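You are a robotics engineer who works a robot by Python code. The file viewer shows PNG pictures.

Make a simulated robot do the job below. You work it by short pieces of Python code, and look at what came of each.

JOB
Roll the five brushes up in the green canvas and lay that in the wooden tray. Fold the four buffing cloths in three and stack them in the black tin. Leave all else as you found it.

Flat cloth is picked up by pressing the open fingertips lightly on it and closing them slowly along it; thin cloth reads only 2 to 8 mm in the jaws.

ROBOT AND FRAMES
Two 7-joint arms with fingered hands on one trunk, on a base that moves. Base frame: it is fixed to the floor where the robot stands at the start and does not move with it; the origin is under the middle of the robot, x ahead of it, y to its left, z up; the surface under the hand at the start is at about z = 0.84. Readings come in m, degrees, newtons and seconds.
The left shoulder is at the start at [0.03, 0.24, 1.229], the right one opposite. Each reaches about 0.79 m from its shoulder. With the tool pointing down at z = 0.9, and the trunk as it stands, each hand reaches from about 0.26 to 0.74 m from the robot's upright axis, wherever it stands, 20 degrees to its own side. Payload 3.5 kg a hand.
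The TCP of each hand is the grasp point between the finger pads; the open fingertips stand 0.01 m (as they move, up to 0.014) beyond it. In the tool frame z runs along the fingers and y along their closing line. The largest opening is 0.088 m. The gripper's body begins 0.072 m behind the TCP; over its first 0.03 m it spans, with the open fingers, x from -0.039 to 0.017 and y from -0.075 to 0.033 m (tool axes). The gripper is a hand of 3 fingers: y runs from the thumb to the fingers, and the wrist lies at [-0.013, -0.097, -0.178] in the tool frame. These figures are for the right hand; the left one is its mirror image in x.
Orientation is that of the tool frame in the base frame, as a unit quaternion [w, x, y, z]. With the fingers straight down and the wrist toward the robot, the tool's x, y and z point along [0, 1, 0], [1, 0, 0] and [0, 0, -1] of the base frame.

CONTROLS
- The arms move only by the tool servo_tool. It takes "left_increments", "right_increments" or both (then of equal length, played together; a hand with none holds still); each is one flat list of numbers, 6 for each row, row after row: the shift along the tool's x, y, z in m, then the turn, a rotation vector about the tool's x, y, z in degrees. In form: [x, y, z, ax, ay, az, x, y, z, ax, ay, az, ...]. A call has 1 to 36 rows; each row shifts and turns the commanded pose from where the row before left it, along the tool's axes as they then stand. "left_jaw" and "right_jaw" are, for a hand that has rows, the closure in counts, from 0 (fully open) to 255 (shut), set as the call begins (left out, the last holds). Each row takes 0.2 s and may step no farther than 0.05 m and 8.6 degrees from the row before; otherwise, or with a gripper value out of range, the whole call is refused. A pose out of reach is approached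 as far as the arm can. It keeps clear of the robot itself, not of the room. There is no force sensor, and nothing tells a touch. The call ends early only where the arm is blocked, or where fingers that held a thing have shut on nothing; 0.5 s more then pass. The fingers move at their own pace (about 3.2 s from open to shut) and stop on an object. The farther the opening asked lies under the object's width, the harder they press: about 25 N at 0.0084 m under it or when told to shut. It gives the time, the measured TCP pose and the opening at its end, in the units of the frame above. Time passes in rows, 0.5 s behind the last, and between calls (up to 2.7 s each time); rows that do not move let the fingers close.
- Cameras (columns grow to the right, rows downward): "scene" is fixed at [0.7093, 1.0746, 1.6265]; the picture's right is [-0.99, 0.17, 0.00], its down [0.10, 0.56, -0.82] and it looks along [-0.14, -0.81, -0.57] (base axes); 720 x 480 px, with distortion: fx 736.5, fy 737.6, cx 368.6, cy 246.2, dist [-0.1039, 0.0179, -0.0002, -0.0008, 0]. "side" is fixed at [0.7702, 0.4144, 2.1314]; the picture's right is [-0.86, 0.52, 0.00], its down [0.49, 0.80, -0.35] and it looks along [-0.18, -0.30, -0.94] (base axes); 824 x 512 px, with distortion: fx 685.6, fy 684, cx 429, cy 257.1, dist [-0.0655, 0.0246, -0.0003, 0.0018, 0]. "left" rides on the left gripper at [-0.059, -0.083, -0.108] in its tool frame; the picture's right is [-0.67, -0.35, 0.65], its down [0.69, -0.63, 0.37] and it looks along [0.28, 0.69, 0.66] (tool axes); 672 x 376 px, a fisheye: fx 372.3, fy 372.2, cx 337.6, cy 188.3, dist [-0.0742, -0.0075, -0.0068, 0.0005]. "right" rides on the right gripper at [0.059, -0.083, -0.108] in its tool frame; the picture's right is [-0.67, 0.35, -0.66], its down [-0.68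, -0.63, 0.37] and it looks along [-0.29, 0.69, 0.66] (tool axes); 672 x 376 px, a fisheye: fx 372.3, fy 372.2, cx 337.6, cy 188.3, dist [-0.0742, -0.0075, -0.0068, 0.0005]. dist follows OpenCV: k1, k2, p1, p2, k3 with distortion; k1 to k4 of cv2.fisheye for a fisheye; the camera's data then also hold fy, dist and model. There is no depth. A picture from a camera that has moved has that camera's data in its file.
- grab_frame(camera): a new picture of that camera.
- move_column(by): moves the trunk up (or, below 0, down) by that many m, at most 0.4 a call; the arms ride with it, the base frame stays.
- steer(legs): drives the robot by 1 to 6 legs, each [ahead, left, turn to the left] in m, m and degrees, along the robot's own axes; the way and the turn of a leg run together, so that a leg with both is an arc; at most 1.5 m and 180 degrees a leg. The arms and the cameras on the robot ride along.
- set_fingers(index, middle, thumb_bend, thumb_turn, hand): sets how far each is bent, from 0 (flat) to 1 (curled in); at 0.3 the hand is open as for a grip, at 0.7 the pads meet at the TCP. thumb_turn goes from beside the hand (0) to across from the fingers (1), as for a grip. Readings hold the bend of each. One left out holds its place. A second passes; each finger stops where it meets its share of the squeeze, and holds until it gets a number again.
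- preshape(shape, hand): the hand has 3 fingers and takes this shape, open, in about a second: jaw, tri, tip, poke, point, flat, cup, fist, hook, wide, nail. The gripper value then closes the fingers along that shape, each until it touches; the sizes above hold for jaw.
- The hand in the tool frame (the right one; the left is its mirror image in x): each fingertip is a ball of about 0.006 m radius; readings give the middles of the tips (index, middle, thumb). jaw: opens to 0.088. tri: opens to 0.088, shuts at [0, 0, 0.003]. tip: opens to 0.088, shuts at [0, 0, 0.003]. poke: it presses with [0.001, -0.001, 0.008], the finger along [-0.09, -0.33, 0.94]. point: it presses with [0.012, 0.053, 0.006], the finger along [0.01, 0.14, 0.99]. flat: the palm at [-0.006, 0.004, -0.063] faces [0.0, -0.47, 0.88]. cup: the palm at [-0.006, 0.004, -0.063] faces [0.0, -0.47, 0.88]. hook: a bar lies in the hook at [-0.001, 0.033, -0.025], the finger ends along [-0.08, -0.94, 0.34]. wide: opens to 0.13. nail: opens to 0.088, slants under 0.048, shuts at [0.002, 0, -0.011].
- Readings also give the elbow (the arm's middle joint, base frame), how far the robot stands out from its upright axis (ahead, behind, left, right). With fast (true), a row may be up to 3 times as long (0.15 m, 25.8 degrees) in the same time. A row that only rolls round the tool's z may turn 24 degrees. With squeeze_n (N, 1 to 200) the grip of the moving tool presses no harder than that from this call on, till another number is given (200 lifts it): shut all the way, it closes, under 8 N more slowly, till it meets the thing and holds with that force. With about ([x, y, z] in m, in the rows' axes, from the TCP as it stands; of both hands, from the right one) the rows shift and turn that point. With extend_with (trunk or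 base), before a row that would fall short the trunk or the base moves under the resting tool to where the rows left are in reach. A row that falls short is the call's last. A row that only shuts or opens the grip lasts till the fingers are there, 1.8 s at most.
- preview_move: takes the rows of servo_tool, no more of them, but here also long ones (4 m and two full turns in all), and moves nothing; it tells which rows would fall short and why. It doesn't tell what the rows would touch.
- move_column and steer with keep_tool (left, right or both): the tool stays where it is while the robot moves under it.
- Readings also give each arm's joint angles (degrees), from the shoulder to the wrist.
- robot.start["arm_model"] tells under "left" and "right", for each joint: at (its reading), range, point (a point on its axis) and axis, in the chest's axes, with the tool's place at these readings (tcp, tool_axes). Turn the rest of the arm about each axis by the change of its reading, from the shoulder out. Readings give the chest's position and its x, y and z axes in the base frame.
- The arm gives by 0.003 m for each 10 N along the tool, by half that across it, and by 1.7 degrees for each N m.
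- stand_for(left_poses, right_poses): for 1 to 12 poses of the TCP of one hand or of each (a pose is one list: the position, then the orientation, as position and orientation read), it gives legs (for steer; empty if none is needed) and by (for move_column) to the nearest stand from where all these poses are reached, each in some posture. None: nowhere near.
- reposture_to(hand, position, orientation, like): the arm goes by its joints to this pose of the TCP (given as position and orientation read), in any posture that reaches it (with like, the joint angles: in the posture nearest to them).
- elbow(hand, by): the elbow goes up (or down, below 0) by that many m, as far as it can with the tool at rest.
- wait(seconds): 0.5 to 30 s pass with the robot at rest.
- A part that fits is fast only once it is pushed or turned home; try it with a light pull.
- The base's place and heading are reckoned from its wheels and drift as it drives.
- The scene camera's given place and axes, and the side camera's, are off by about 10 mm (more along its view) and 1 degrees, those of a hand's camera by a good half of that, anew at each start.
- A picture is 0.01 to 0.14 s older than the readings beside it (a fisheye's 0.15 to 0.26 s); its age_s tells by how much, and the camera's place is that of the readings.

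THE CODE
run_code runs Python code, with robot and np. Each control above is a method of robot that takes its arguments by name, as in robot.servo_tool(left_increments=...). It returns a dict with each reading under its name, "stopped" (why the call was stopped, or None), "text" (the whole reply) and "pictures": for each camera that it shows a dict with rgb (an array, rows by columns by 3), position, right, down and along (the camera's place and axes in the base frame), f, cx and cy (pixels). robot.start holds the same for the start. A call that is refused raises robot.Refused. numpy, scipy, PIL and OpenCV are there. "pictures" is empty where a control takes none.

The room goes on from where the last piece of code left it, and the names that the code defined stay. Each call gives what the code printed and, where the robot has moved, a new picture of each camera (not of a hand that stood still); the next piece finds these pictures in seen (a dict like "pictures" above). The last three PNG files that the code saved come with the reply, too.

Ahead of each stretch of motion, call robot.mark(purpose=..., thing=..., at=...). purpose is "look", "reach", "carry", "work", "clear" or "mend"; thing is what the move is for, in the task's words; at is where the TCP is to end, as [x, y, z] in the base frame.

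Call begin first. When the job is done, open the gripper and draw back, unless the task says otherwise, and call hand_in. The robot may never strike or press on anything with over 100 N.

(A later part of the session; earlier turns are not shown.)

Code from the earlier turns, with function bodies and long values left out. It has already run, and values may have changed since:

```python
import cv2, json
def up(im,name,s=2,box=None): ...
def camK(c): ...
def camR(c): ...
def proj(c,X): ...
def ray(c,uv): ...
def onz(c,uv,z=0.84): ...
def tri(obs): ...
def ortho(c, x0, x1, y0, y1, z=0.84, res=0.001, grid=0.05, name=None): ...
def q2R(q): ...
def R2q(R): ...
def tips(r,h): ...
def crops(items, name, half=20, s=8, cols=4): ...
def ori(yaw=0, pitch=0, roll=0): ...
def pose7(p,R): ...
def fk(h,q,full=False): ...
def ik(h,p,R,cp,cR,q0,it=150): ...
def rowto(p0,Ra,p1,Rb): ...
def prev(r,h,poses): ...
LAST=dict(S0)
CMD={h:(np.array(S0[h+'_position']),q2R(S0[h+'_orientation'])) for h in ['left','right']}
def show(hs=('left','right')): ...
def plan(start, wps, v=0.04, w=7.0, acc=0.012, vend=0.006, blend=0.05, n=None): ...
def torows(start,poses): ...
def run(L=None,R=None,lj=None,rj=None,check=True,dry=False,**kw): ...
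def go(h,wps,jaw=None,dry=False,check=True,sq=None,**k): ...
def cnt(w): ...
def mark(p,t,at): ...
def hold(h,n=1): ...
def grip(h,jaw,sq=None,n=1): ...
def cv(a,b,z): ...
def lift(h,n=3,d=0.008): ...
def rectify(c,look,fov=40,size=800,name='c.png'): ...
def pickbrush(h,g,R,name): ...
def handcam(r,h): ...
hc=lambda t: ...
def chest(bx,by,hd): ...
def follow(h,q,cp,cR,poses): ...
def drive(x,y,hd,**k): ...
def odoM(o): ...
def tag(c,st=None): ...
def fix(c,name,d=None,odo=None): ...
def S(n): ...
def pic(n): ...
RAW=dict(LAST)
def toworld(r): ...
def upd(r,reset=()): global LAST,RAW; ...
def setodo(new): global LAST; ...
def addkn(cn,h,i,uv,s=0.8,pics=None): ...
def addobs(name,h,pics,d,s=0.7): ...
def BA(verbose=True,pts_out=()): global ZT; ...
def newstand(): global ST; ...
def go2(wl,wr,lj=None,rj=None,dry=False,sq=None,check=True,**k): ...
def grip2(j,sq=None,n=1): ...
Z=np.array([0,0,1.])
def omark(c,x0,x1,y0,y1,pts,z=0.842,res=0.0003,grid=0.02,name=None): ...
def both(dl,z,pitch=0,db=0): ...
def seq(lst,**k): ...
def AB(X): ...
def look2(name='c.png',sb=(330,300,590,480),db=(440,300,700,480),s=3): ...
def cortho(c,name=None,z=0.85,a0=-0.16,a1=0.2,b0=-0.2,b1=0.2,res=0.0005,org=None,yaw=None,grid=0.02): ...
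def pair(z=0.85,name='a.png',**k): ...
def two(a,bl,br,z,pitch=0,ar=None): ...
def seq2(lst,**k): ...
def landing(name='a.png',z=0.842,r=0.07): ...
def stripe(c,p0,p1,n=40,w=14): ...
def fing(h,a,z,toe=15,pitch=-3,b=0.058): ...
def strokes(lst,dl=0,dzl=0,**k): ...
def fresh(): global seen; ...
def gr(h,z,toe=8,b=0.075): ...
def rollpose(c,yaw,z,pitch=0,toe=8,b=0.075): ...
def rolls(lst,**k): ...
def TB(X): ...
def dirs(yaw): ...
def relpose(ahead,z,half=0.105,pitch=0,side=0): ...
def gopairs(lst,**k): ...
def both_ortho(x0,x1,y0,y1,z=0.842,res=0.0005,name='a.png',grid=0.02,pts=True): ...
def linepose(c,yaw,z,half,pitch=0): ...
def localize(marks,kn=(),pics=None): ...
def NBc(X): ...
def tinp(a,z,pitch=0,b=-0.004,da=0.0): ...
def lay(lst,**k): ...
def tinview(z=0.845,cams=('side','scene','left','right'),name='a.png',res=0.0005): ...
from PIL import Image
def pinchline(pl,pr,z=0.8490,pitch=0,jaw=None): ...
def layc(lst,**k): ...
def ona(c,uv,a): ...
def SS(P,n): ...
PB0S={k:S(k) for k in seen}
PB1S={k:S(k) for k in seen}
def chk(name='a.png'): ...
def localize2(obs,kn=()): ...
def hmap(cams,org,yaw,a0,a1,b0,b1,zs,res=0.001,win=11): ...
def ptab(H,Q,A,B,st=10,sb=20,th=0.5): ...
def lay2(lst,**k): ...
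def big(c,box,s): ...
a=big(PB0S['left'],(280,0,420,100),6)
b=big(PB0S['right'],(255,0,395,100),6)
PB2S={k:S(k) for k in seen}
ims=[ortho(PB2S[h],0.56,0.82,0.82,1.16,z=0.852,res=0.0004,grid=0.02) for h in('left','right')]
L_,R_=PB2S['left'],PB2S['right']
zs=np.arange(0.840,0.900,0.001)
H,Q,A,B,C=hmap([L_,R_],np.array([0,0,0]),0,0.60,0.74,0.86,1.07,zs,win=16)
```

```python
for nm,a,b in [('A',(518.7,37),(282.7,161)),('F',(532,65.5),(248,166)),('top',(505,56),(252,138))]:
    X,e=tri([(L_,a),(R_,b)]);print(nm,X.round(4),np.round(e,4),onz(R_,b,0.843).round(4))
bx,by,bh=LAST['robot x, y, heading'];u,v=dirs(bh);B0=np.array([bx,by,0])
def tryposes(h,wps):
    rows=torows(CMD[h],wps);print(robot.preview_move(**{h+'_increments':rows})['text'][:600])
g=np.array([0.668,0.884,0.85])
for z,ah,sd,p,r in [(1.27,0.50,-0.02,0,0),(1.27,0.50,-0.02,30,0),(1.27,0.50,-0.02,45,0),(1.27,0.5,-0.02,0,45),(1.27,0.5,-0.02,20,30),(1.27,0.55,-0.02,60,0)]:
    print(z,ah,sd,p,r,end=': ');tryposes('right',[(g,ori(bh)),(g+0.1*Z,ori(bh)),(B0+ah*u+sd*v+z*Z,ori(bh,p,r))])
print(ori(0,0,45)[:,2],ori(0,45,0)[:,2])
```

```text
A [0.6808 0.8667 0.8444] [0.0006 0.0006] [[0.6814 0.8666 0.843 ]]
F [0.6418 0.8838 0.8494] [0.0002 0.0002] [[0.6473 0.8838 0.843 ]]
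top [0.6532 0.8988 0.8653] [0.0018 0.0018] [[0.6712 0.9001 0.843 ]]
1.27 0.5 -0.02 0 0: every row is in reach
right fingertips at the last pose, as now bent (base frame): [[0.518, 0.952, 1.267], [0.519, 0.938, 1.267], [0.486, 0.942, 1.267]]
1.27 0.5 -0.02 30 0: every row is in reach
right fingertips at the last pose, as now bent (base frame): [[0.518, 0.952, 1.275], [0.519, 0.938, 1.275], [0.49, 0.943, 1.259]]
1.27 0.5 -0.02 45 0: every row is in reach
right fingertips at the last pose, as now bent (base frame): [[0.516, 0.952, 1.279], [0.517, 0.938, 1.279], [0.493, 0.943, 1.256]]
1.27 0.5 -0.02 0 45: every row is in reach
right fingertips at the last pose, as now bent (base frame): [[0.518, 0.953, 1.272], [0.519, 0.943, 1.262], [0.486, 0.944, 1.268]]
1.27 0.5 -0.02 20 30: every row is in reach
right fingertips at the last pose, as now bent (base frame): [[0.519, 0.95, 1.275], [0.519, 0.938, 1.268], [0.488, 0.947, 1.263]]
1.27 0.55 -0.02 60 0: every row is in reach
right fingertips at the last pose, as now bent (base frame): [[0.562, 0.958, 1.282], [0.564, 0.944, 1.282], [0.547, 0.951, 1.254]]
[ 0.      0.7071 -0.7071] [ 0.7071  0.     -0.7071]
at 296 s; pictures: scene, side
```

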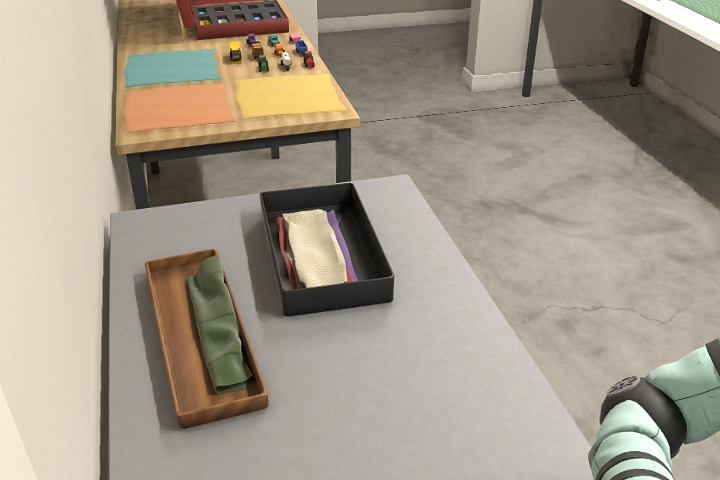

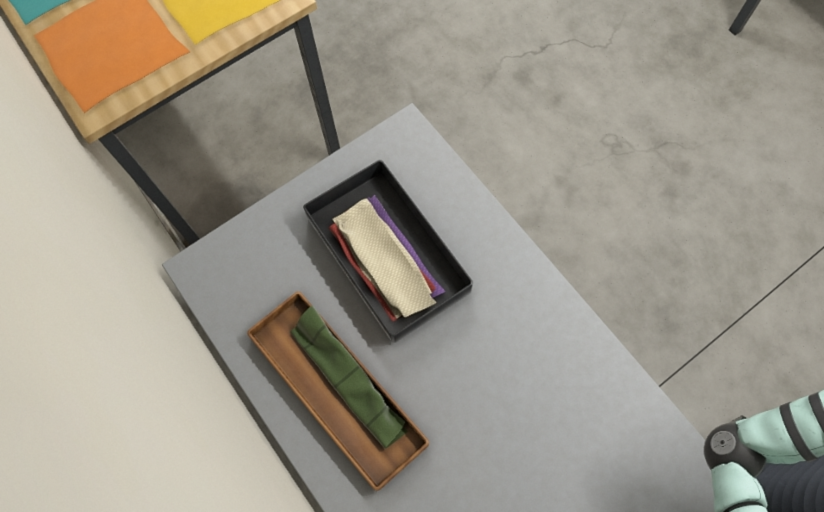

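```python
g=np.array([0.6555,0.8905,0]);Rg=ori(-11)
mark('reach','blue buffing cloth',g+0.849*Z)
go('right',[(g+np.array([-0.01,-0.005,0.925]),Rg),(g+0.882*Z,Rg)],jaw=cnt(0.040),v=0.03,acc=0.008,vend=0.004,blend=0.025);show()
c=pic('right');p=LAST['right_position']
im=omark(c,p[0]-0.06,p[0]+0.06,p[1]-0.06,p[1]+0.06,tips(LAST,'right'),z=0.844,res=0.00015,grid=0.01);Image.fromarray(im).save('a.png')
```

```text
t 298.3 stopped None base [0.0161, 0.8815, 5.88] chest [0.0091, 0.8842, 1.2301]
left [0.5182 1.0384 0.9794] err [ 0.06  1.8  -0.2 ] ang 0.1 w 0.021 bend [0.61, 0.61, 0.6, 1.0] q [44.7, 26.1, -34.0, 106.4, 59.4, -118.2, 89.4] elb [0.243, 1.234, 1.041]
   tips [[0.5341, 1.0348, 0.9767], [0.5328, 1.0486, 0.9773], [0.5013, 1.036, 0.9773]]
right [0.6554 0.8921 0.8818] err [-0.11  1.63 -0.2 ] ang 0.2 w 0.0391 bend [0.52, 0.52, 0.53, 1.0] q [61.5, 8.3, -42.8, 49.8, 36.4, -83.8, 87.6] elb [0.343, 0.705, 1.086]
   tips [[0.6818, 0.8915, 0.8786], [0.6785, 0.8787, 0.8793], [0.6288, 0.8971, 0.8788]]
at 298 s; pictures: scene, right, side, a.png
```

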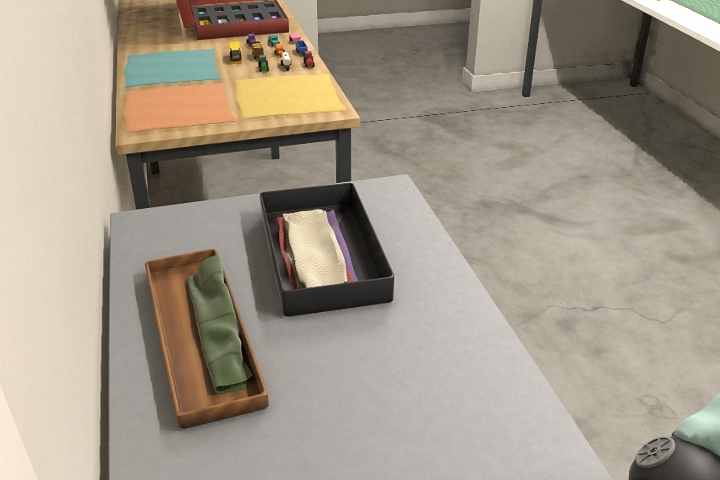

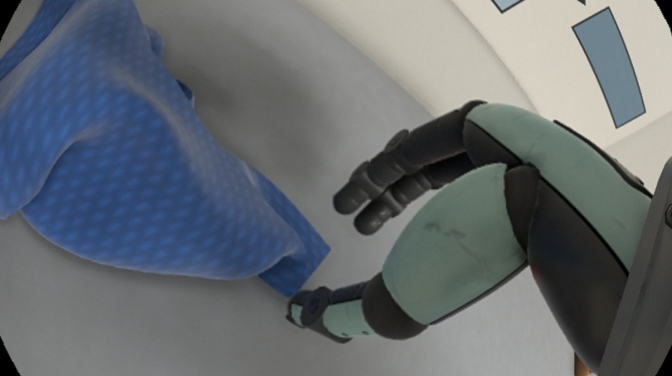

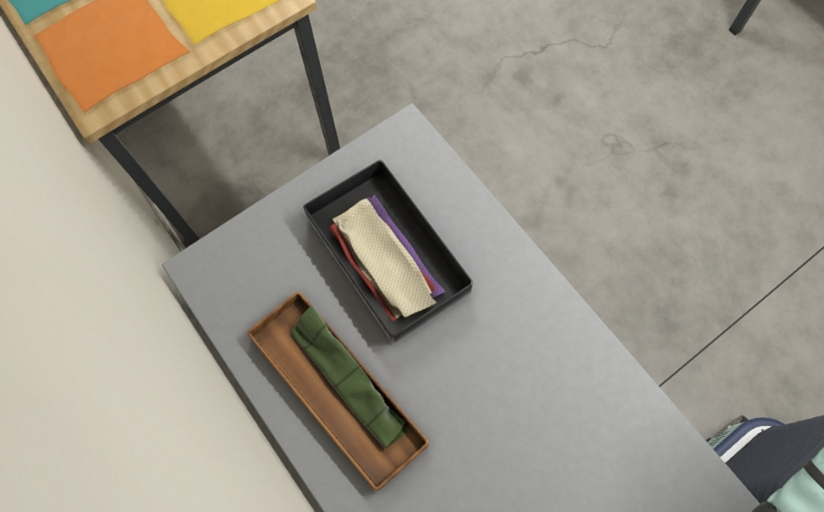

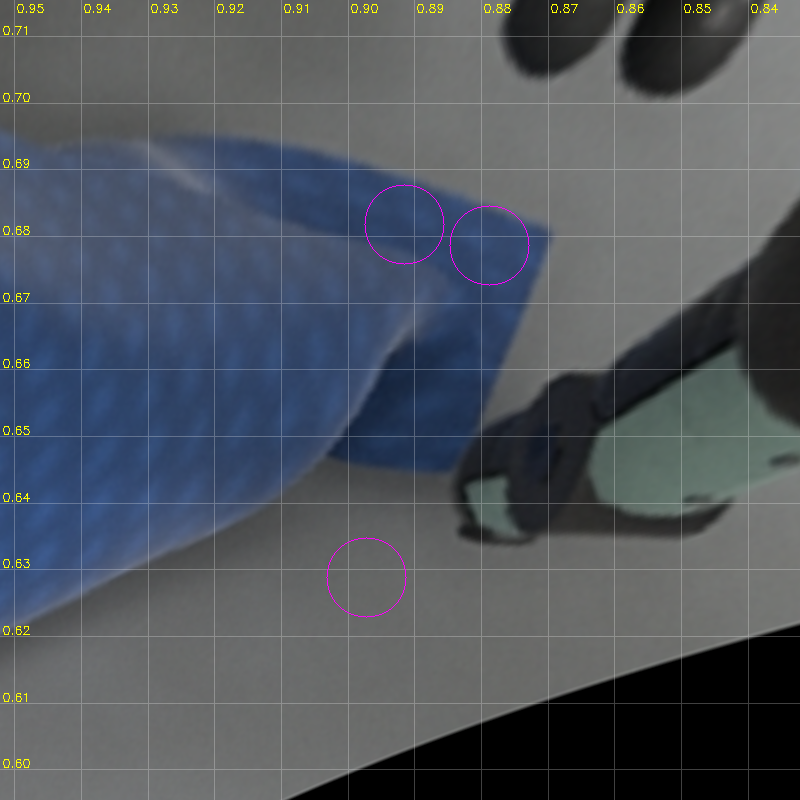

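```python
g=np.array([0.6545,0.8905,0])
run(R=[(g+z*Z,Rg) for z in (0.874,0.864,0.856,0.8518,0.849)]);show()
mark('work','blue buffing cloth',g+0.849*Z)
grip('right',255,6,14);show()
```

```text
t 299.6 stopped None base [0.0161, 0.8815, 5.88] chest [0.0083, 0.8839, 1.2301]
left [0.5177 1.0381 0.9797] err [-0.45  1.52  0.1 ] ang 0.2 w 0.021 bend [0.61, 0.61, 0.6, 1.0] q [44.7, 26.1, -34.0, 106.3, 59.3, -118.2, 89.4] elb [0.243, 1.234, 1.041]
   tips [[0.5336, 1.0346, 0.977], [0.5323, 1.0483, 0.9776], [0.5008, 1.0357, 0.9776]]
right [0.6551 0.8918 0.8503] err [0.58 1.34 1.3 ] ang 0.3 w 0.0391 bend [0.52, 0.52, 0.53, 1.0] q [61.4, 6.2, -44.9, 42.7, 33.2, -76.1, 86.4] elb [0.339, 0.717, 1.083]
   tips [[0.6813, 0.8921, 0.8469], [0.6782, 0.8784, 0.8479], [0.6285, 0.8969, 0.8473]]
t 304.8 stopped None base [0.0161, 0.8815, 5.88] chest [0.0081, 0.884, 1.2301]
left [0.5178 1.0383 0.9796] err [-0.34  1.71  0.  ] ang 0.1 w 0.021 bend [0.61, 0.61, 0.6, 1.0] q [44.7, 26.1, -34.0, 106.2, 59.3, -118.1, 89.3] elb [0.243, 1.234, 1.042]
   tips [[0.5337, 1.0348, 0.9769], [0.5324, 1.0485, 0.9775], [0.5009, 1.0359, 0.9775]]
right [0.6551 0.8924 0.8512] err [0.6  1.94 2.2 ] ang 0.2 w 0.0 bend [0.67, 0.72, 0.24, 1.0] q [61.5, 6.2, -44.8, 42.7, 33.3, -76.2, 86.2] elb [0.339, 0.717, 1.083]
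   tips [[0.6609, 0.8979, 0.8468], [0.6513, 0.8842, 0.8471], [0.6506, 0.8935, 0.8473]]
at 305 s; pictures: scene, right, side
```

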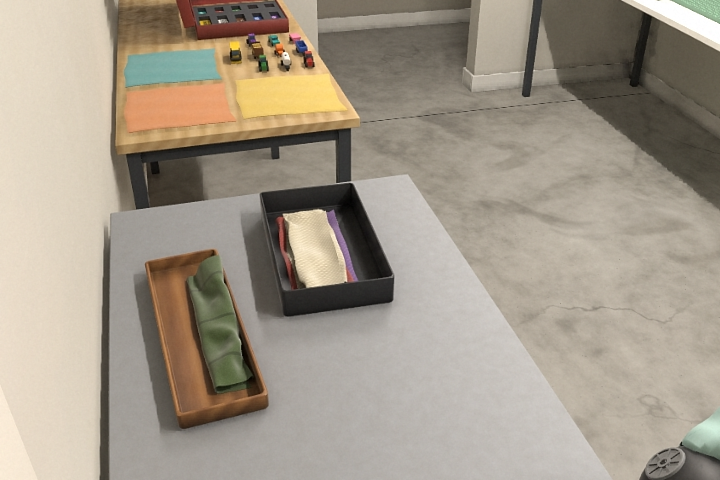

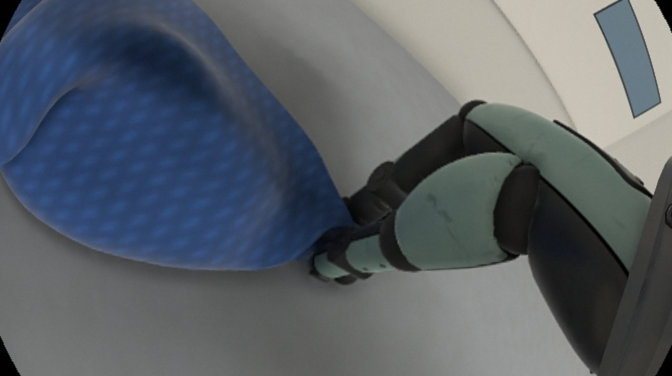

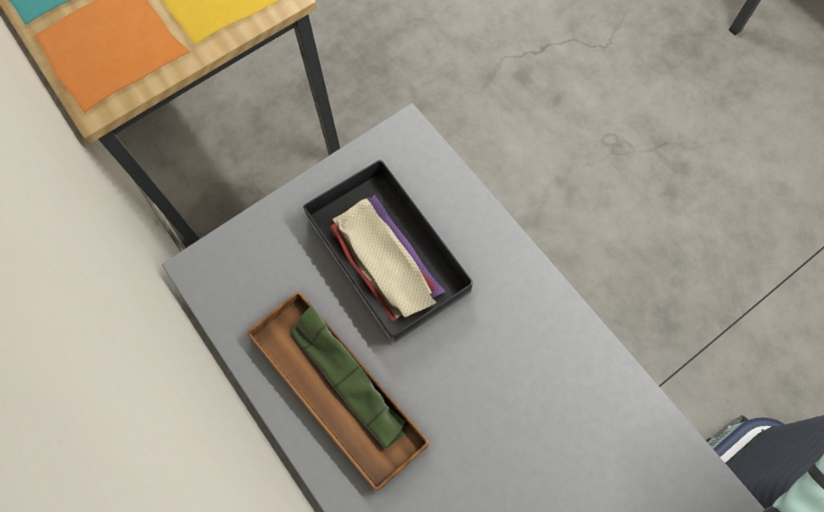

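```python
fresh()
a=big(seen['right'],(270,150,470,320),5);b=big(seen['left'],(400,0,600,170),5)
Image.fromarray(np.hstack([a,b])).save('a.png');print(RAW['text'][:1500])
```

```text
t: 304.8
left_position: [0.5007, 1.0689, 0.9796]
left_orientation: [-0.001, 0.655, 0.755, 0.0]
left_grip_width: 0.021
left_shape: jaw
left_bend: [0.61, 0.61, 0.6, 1.0]
left_fingertips: [[-0.0052, 0.0155, 0.0027], [0.0086, 0.0156, 0.0021], [-0.0006, -0.017, 0.0021]]
left_joint angles: [44.7, 26.1, -34.0, 106.2, 59.3, -118.1, 89.3]
left_elbow: [0.219, 1.255, 1.042]
right_position: [0.6431, 0.928, 0.8512]
right_orientation: [0.001, 0.761, 0.649, 0.0]
right_grip_width: 0.0
right_shape: jaw
right_bend: [0.67, 0.72, 0.24, 1.0]
right_fingertips: [[0.0065, 0.0046, 0.0044], [-0.0088, -0.0021, 0.0041], [0.0002, -0.0046, 0.0039]]
right_joint angles: [61.5, 6.2, -44.8, 42.7, 33.3, -76.2, 86.2]
right_elbow: [0.333, 0.741, 1.083]
right joints allow a turn about the tool's z of: [20.0, -70.0]
trunk travel left (down, up): [-0.305, 0.149]
robot x, y, heading: [0.0049, 0.8945, 7.9]
stands out: [0.67, 0.25, 0.4, 0.3]
chest position: [-0.0032, 0.8967, 1.2301]
chest axes: [[0.9889, 0.1344, -0.0628], [-0.1347, 0.9909, -0.0006], [0.0621, 0.009, 0.998]]
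at 305 s; pictures: a.png
```

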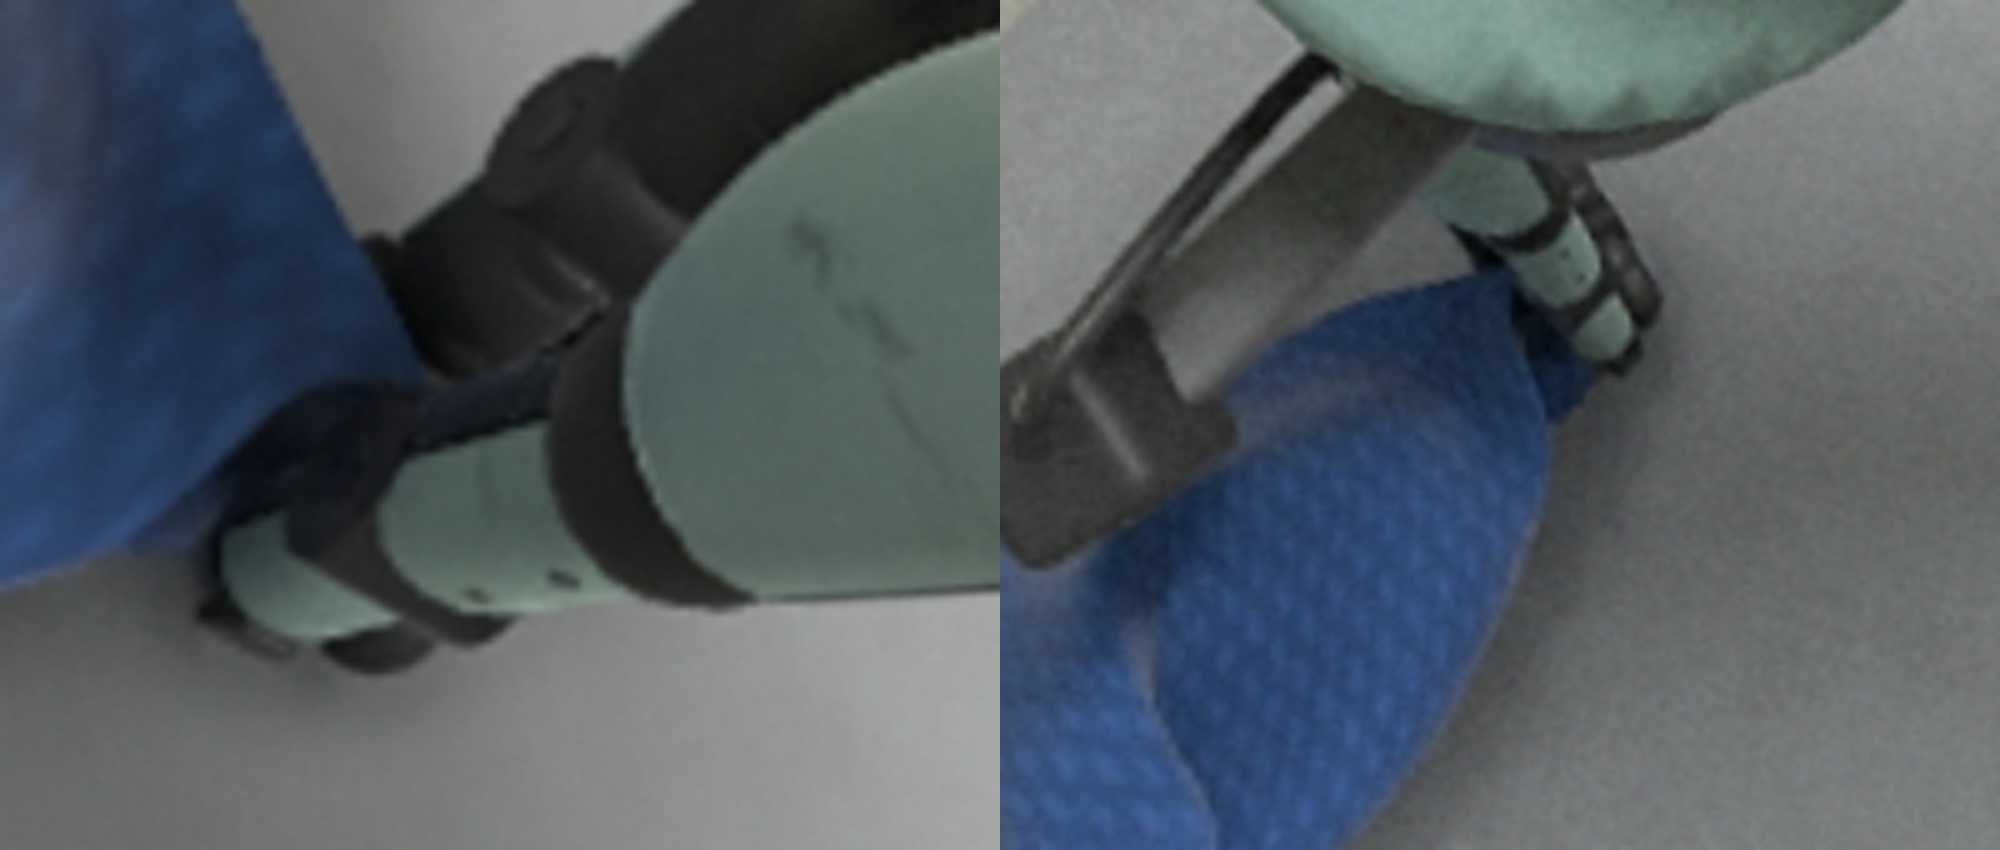

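```python
def rel(ah,sd,z):
    bx,by,bh=LAST['robot x, y, heading'];u,v=dirs(bh);return np.array([bx,by,z])+ah*u+sd*v
bh=LAST['robot x, y, heading'][2]
wr=[(g+0.87*Z,Rg),(g+np.array([-0.01,0.02,0.97]),Rg),(rel(0.54,0.0,1.245),ori(bh,15))]
for ro,sd,z in [(-90,0.20,1.02),(-75,0.20,1.03),(-60,0.2,1.03)]:
    wl=[(rel(0.50,sd,z),ori(bh,0,ro))]
    print(ro,robot.preview_move(left_increments=torows(CMD['left'],wl))['text'][:500])
```

```text
-90 every row is in reach
left fingertips at the last pose, as now bent (base frame): [[0.488, 1.162, 1.025], [0.488, 1.162, 1.011], [0.455, 1.158, 1.02]]
-75 every row is in reach
left fingertips at the last pose, as now bent (base frame): [[0.488, 1.161, 1.034], [0.488, 1.164, 1.021], [0.455, 1.158, 1.03]]
-60 every row is in reach
left fingertips at the last pose, as now bent (base frame): [[0.489, 1.16, 1.033], [0.488, 1.167, 1.021], [0.455, 1.158, 1.029]]
at 305 s; pictures: scene, side
```

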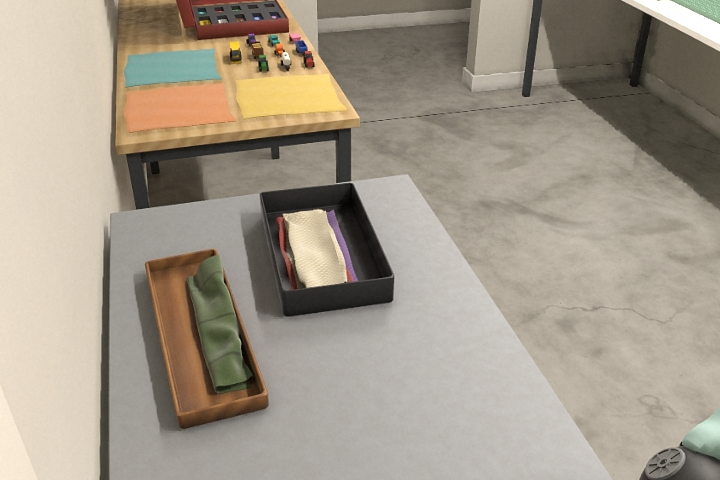

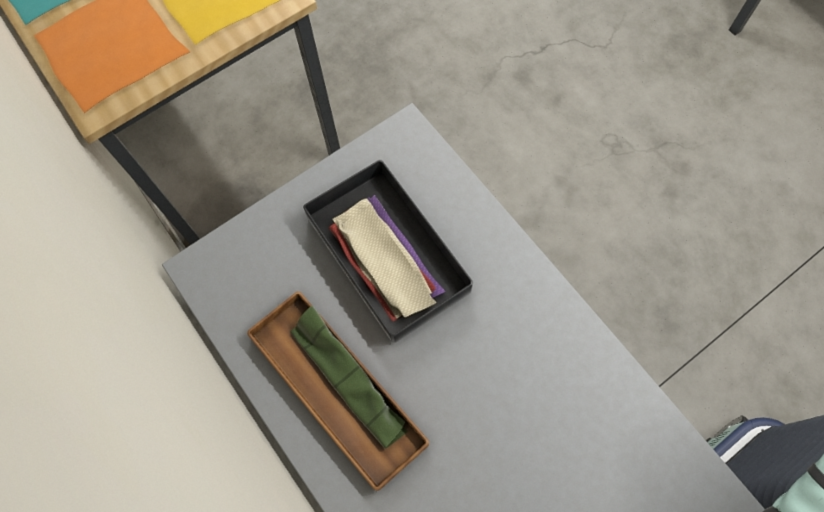

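```python
mark('carry','blue buffing cloth',rel(0.54,0.0,1.245))
go2([(rel(0.50,0.19,1.0),ori(bh,0,-30))],[(g+0.87*Z,Rg),(g+np.array([-0.012,0.025,0.97]),ori(-6))],rj=255,lj=cnt(0.05),sq=15,v=0.022,acc=0.004,vend=0.003,blend=0.03);show()
```

```text
t 308.0 stopped None base [0.0161, 0.8815, 5.88] chest [0.0088, 0.8847, 1.2295]
left [0.4933 1.1228 0.9999] err [-0.6647  1.077  -0.1   ] ang 0.1 w 0.0489 bend [0.47, 0.48, 0.49, 1.0] q [25.8, 39.2, -10.5, 113.1, 74.9, -88.0, 70.3] elb [0.148, 1.314, 1.023]
   tips [[0.5242, 1.12, 1.0], [0.5231, 1.1323, 0.9923], [0.4623, 1.1182, 0.9976]]
right [0.6433 0.917  0.9703] err [0.76 1.47 0.3 ] ang 0.2 w 0.0 bend [0.69, 0.72, 0.32, 1.0] q [64.6, 10.0, -37.6, 62.8, 45.3, -99.9, 87.5] elb [0.354, 0.701, 1.103]
   tips [[0.6466, 0.9228, 0.9655], [0.6391, 0.9064, 0.9684], [0.642, 0.9154, 0.9666]]
at 308 s; pictures: scene, right, left, side
```

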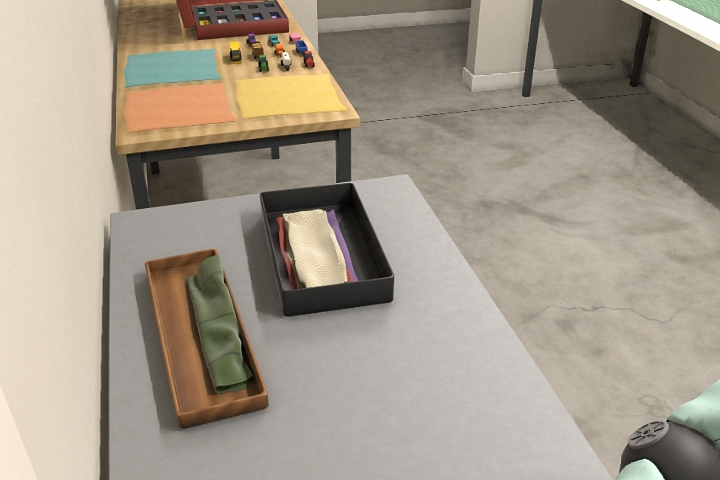

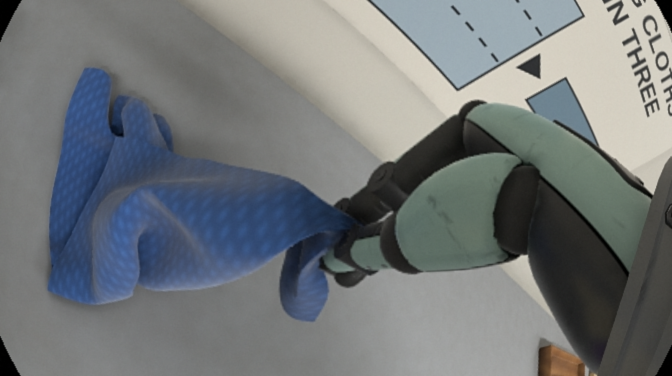

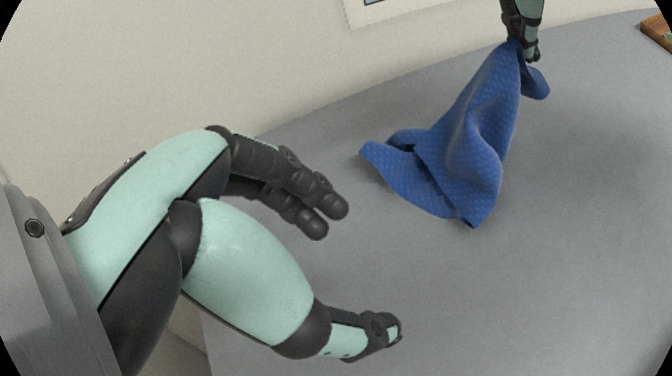

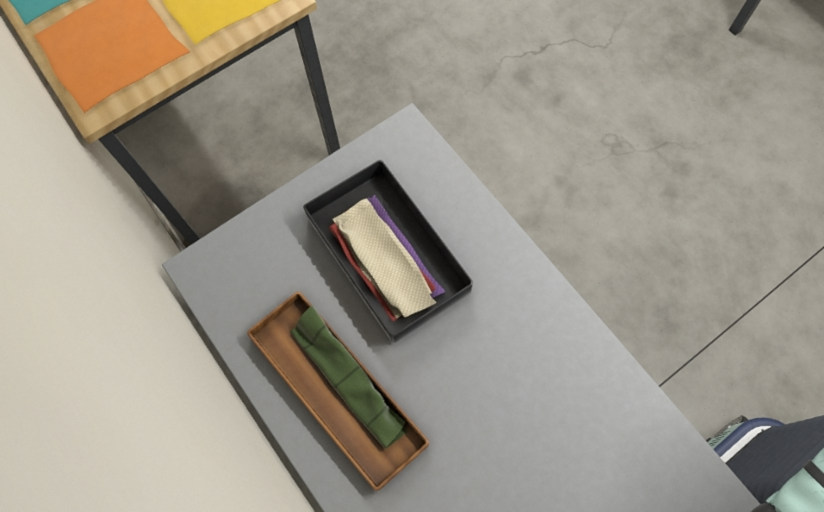

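```python
go2([(rel(0.48,0.22,1.02),ori(bh,0,-65))],[(np.array([0.635,0.95,1.08]),ori(0,5)),(rel(0.54,0.0,1.245),ori(bh,15))],v=0.028,acc=0.005,vend=0.003,blend=0.05);show()
```

```text
t 311.6 stopped None base [0.0161, 0.8815, 5.88] chest [0.0081, 0.8848, 1.2297]
left [0.4702 1.1505 1.0195] err [-0.8366  1.0137 -0.5   ] ang 0.1 w 0.0489 bend [0.47, 0.48, 0.49, 1.0] q [12.5, 34.0, 5.7, 105.8, 102.1, -70.6, 49.3] elb [0.084, 1.3, 0.988]
   tips [[0.5009, 1.1489, 1.0231], [0.5006, 1.1545, 1.0097], [0.4393, 1.1449, 1.0183]]
right [0.5537 0.9384 1.2457] err [0.4011 1.5295 0.7   ] ang 0.2 w 0.0 bend [0.7, 0.72, 0.32, 1.0] q [81.0, 14.7, -27.8, 95.2, 78.0, -146.5, 108.0] elb [0.384, 0.703, 1.197]
   tips [[0.5569, 0.9448, 1.2417], [0.5524, 0.9272, 1.2431], [0.5537, 0.9366, 1.2418]]
at 312 s; pictures: scene, right, left, side
```

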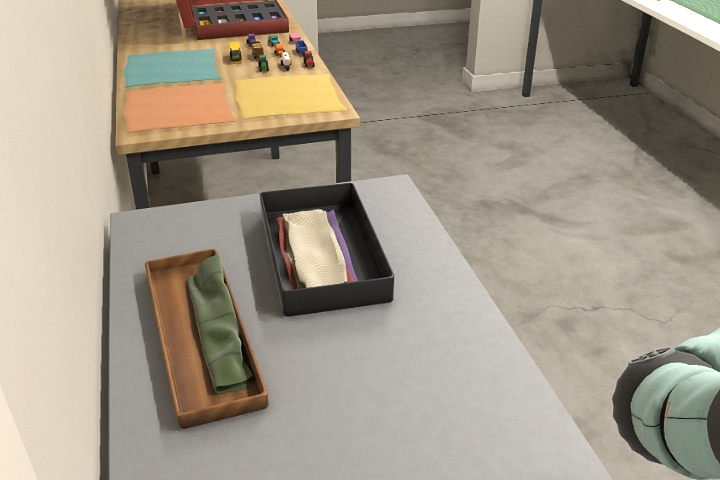

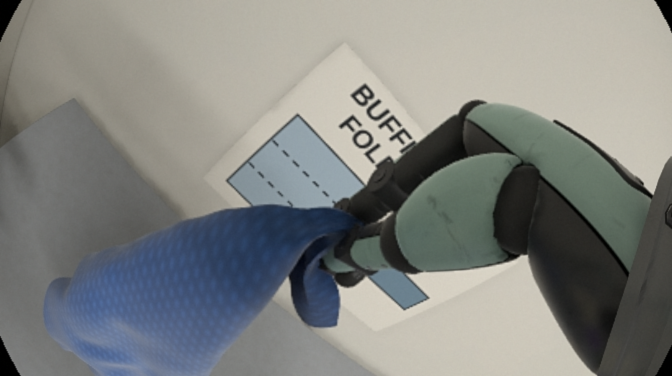

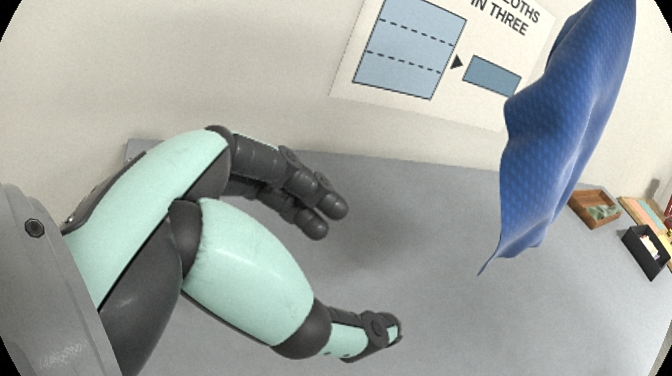

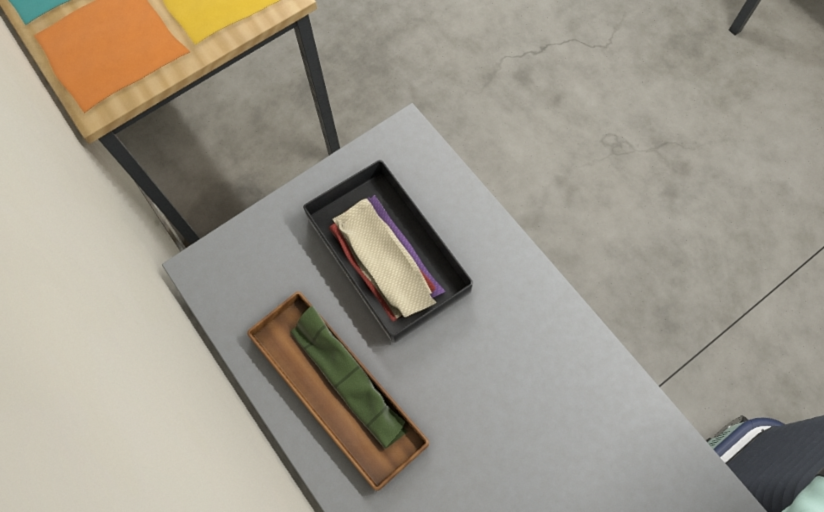

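```python
mark('carry','blue buffing cloth',[0.52,0.34,1.245])
newstand();r=drive(-0.02,0.30,4.0);show();fresh()
look2('a.png',sb=(300,90,560,400),db=(400,250,660,512+48),s=3) if False else None
a=big(seen['scene'],(320,90,540,400),3);b=big(seen['side'],(440,202,700,512),3)
Image.fromarray(np.hstack([a,b])).save('a.png')
```

```text
t 315.5 stopped None base [-0.0166, 0.3088, 4.28] chest [-0.0246, 0.3143, 1.2297]
left [0.4448 0.5672 1.0197] err [0. 0. 0.] ang 0.0 w 0.0489 bend [0.47, 0.48, 0.49, 1.0] q [12.5, 34.0, 5.7, 105.8, 102.1, -70.6, 49.4] elb [0.063, 0.728, 0.988]
   tips [[0.4755, 0.5646, 1.0232], [0.4752, 0.5703, 1.0098], [0.4137, 0.5624, 1.0186]]
right [0.5223 0.3527 1.2453] err [0. 0. 0.] ang 0.0 w 0.0 bend [0.7, 0.72, 0.32, 1.0] q [81.0, 14.7, -27.9, 95.1, 77.9, -146.4, 107.9] elb [0.346, 0.123, 1.196]
   tips [[0.5256, 0.3591, 1.2413], [0.5207, 0.3416, 1.2427], [0.5223, 0.351, 1.2414]]
at 316 s; pictures: scene, right, left, side, a.png
```

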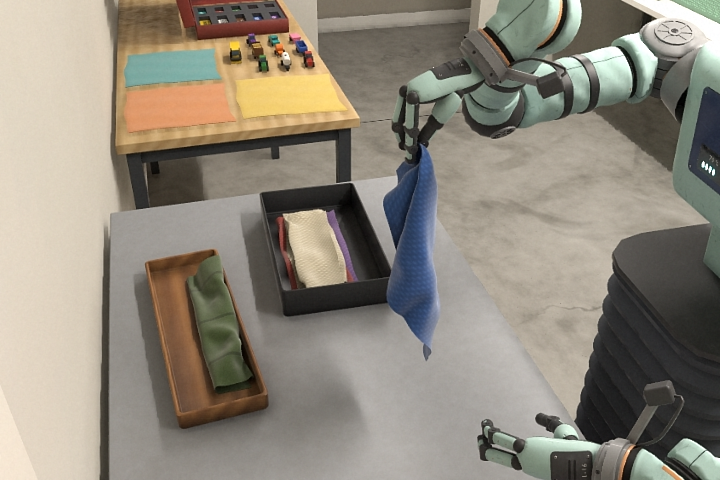

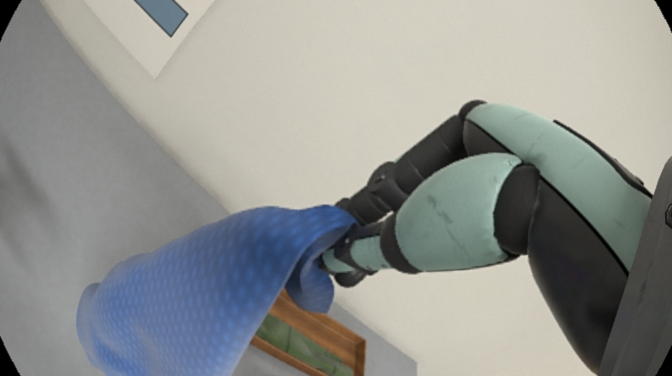

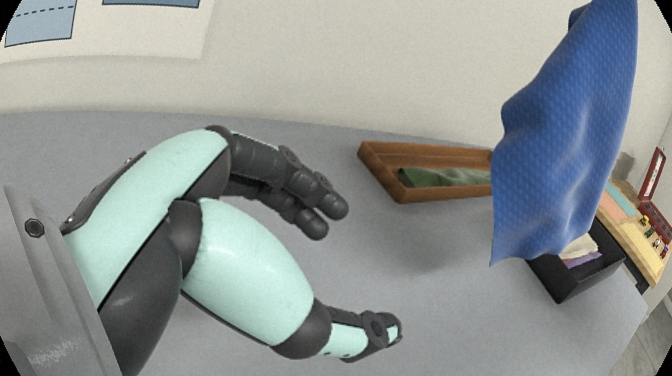

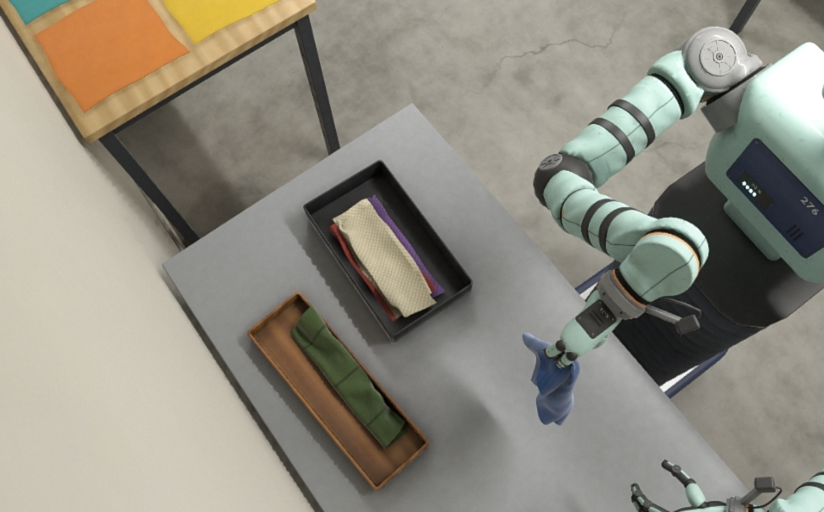

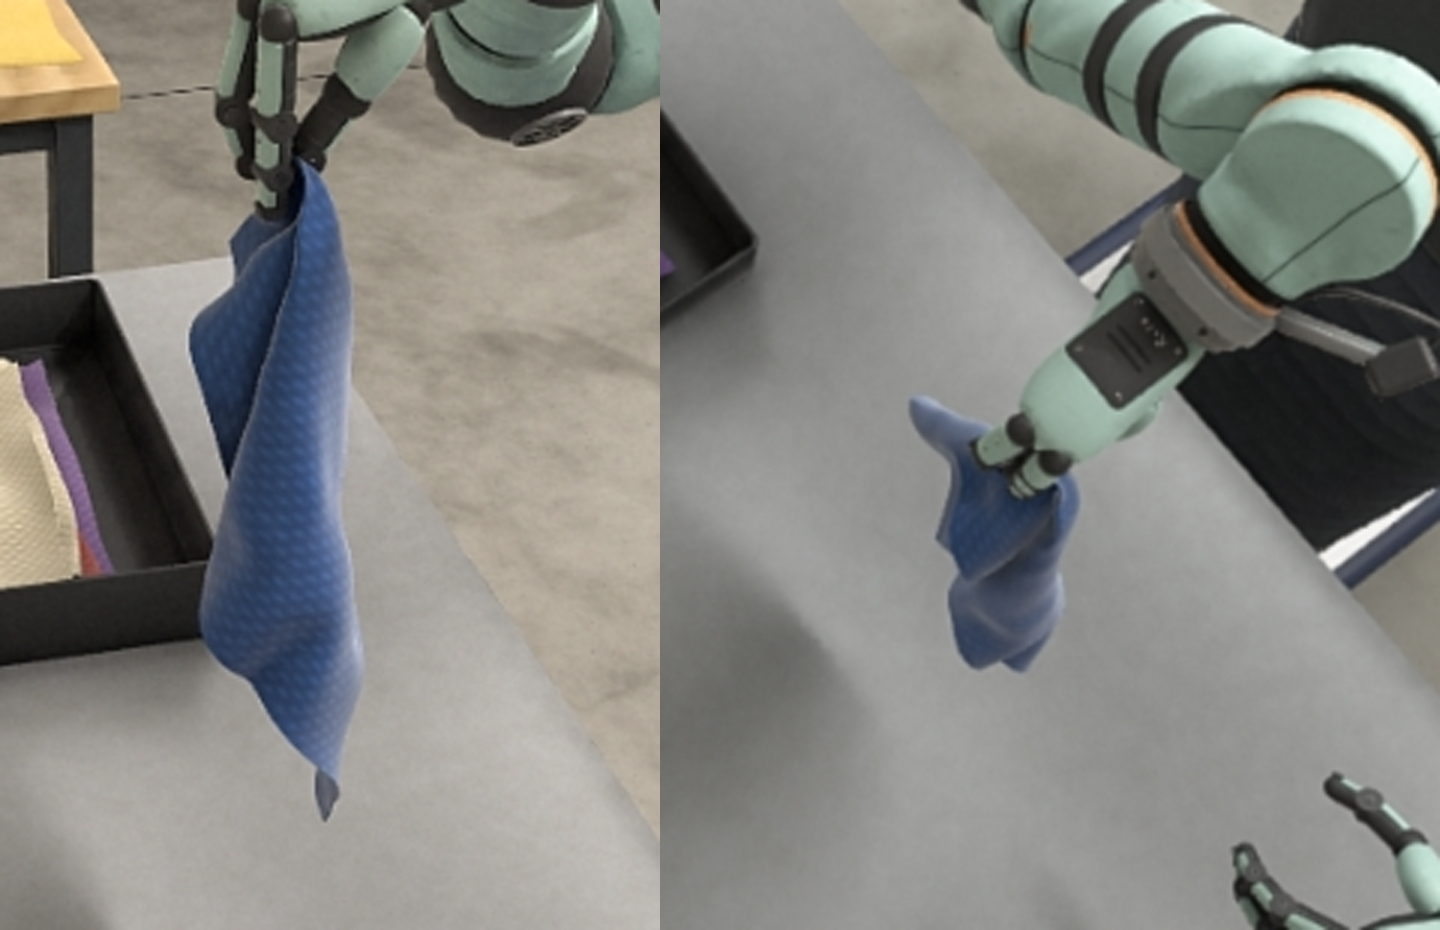

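```python
fresh();PB3={k:S(k) for k in seen}
crops([(S('scene'),(415,195),'sc'),(S('scene'),(415,305),'sc'),(S('side'),(548,380),'sd')],'a.png',half=60,s=5,cols=3)
Image.fromarray(big(seen['left'],(440,0,672,300),4)).save('b.png')
Image.fromarray(big(seen['right'],(30,170,400,376),4)).save('c.png')
```

```text
at 318 s; pictures: a.png, b.png, c.png
```

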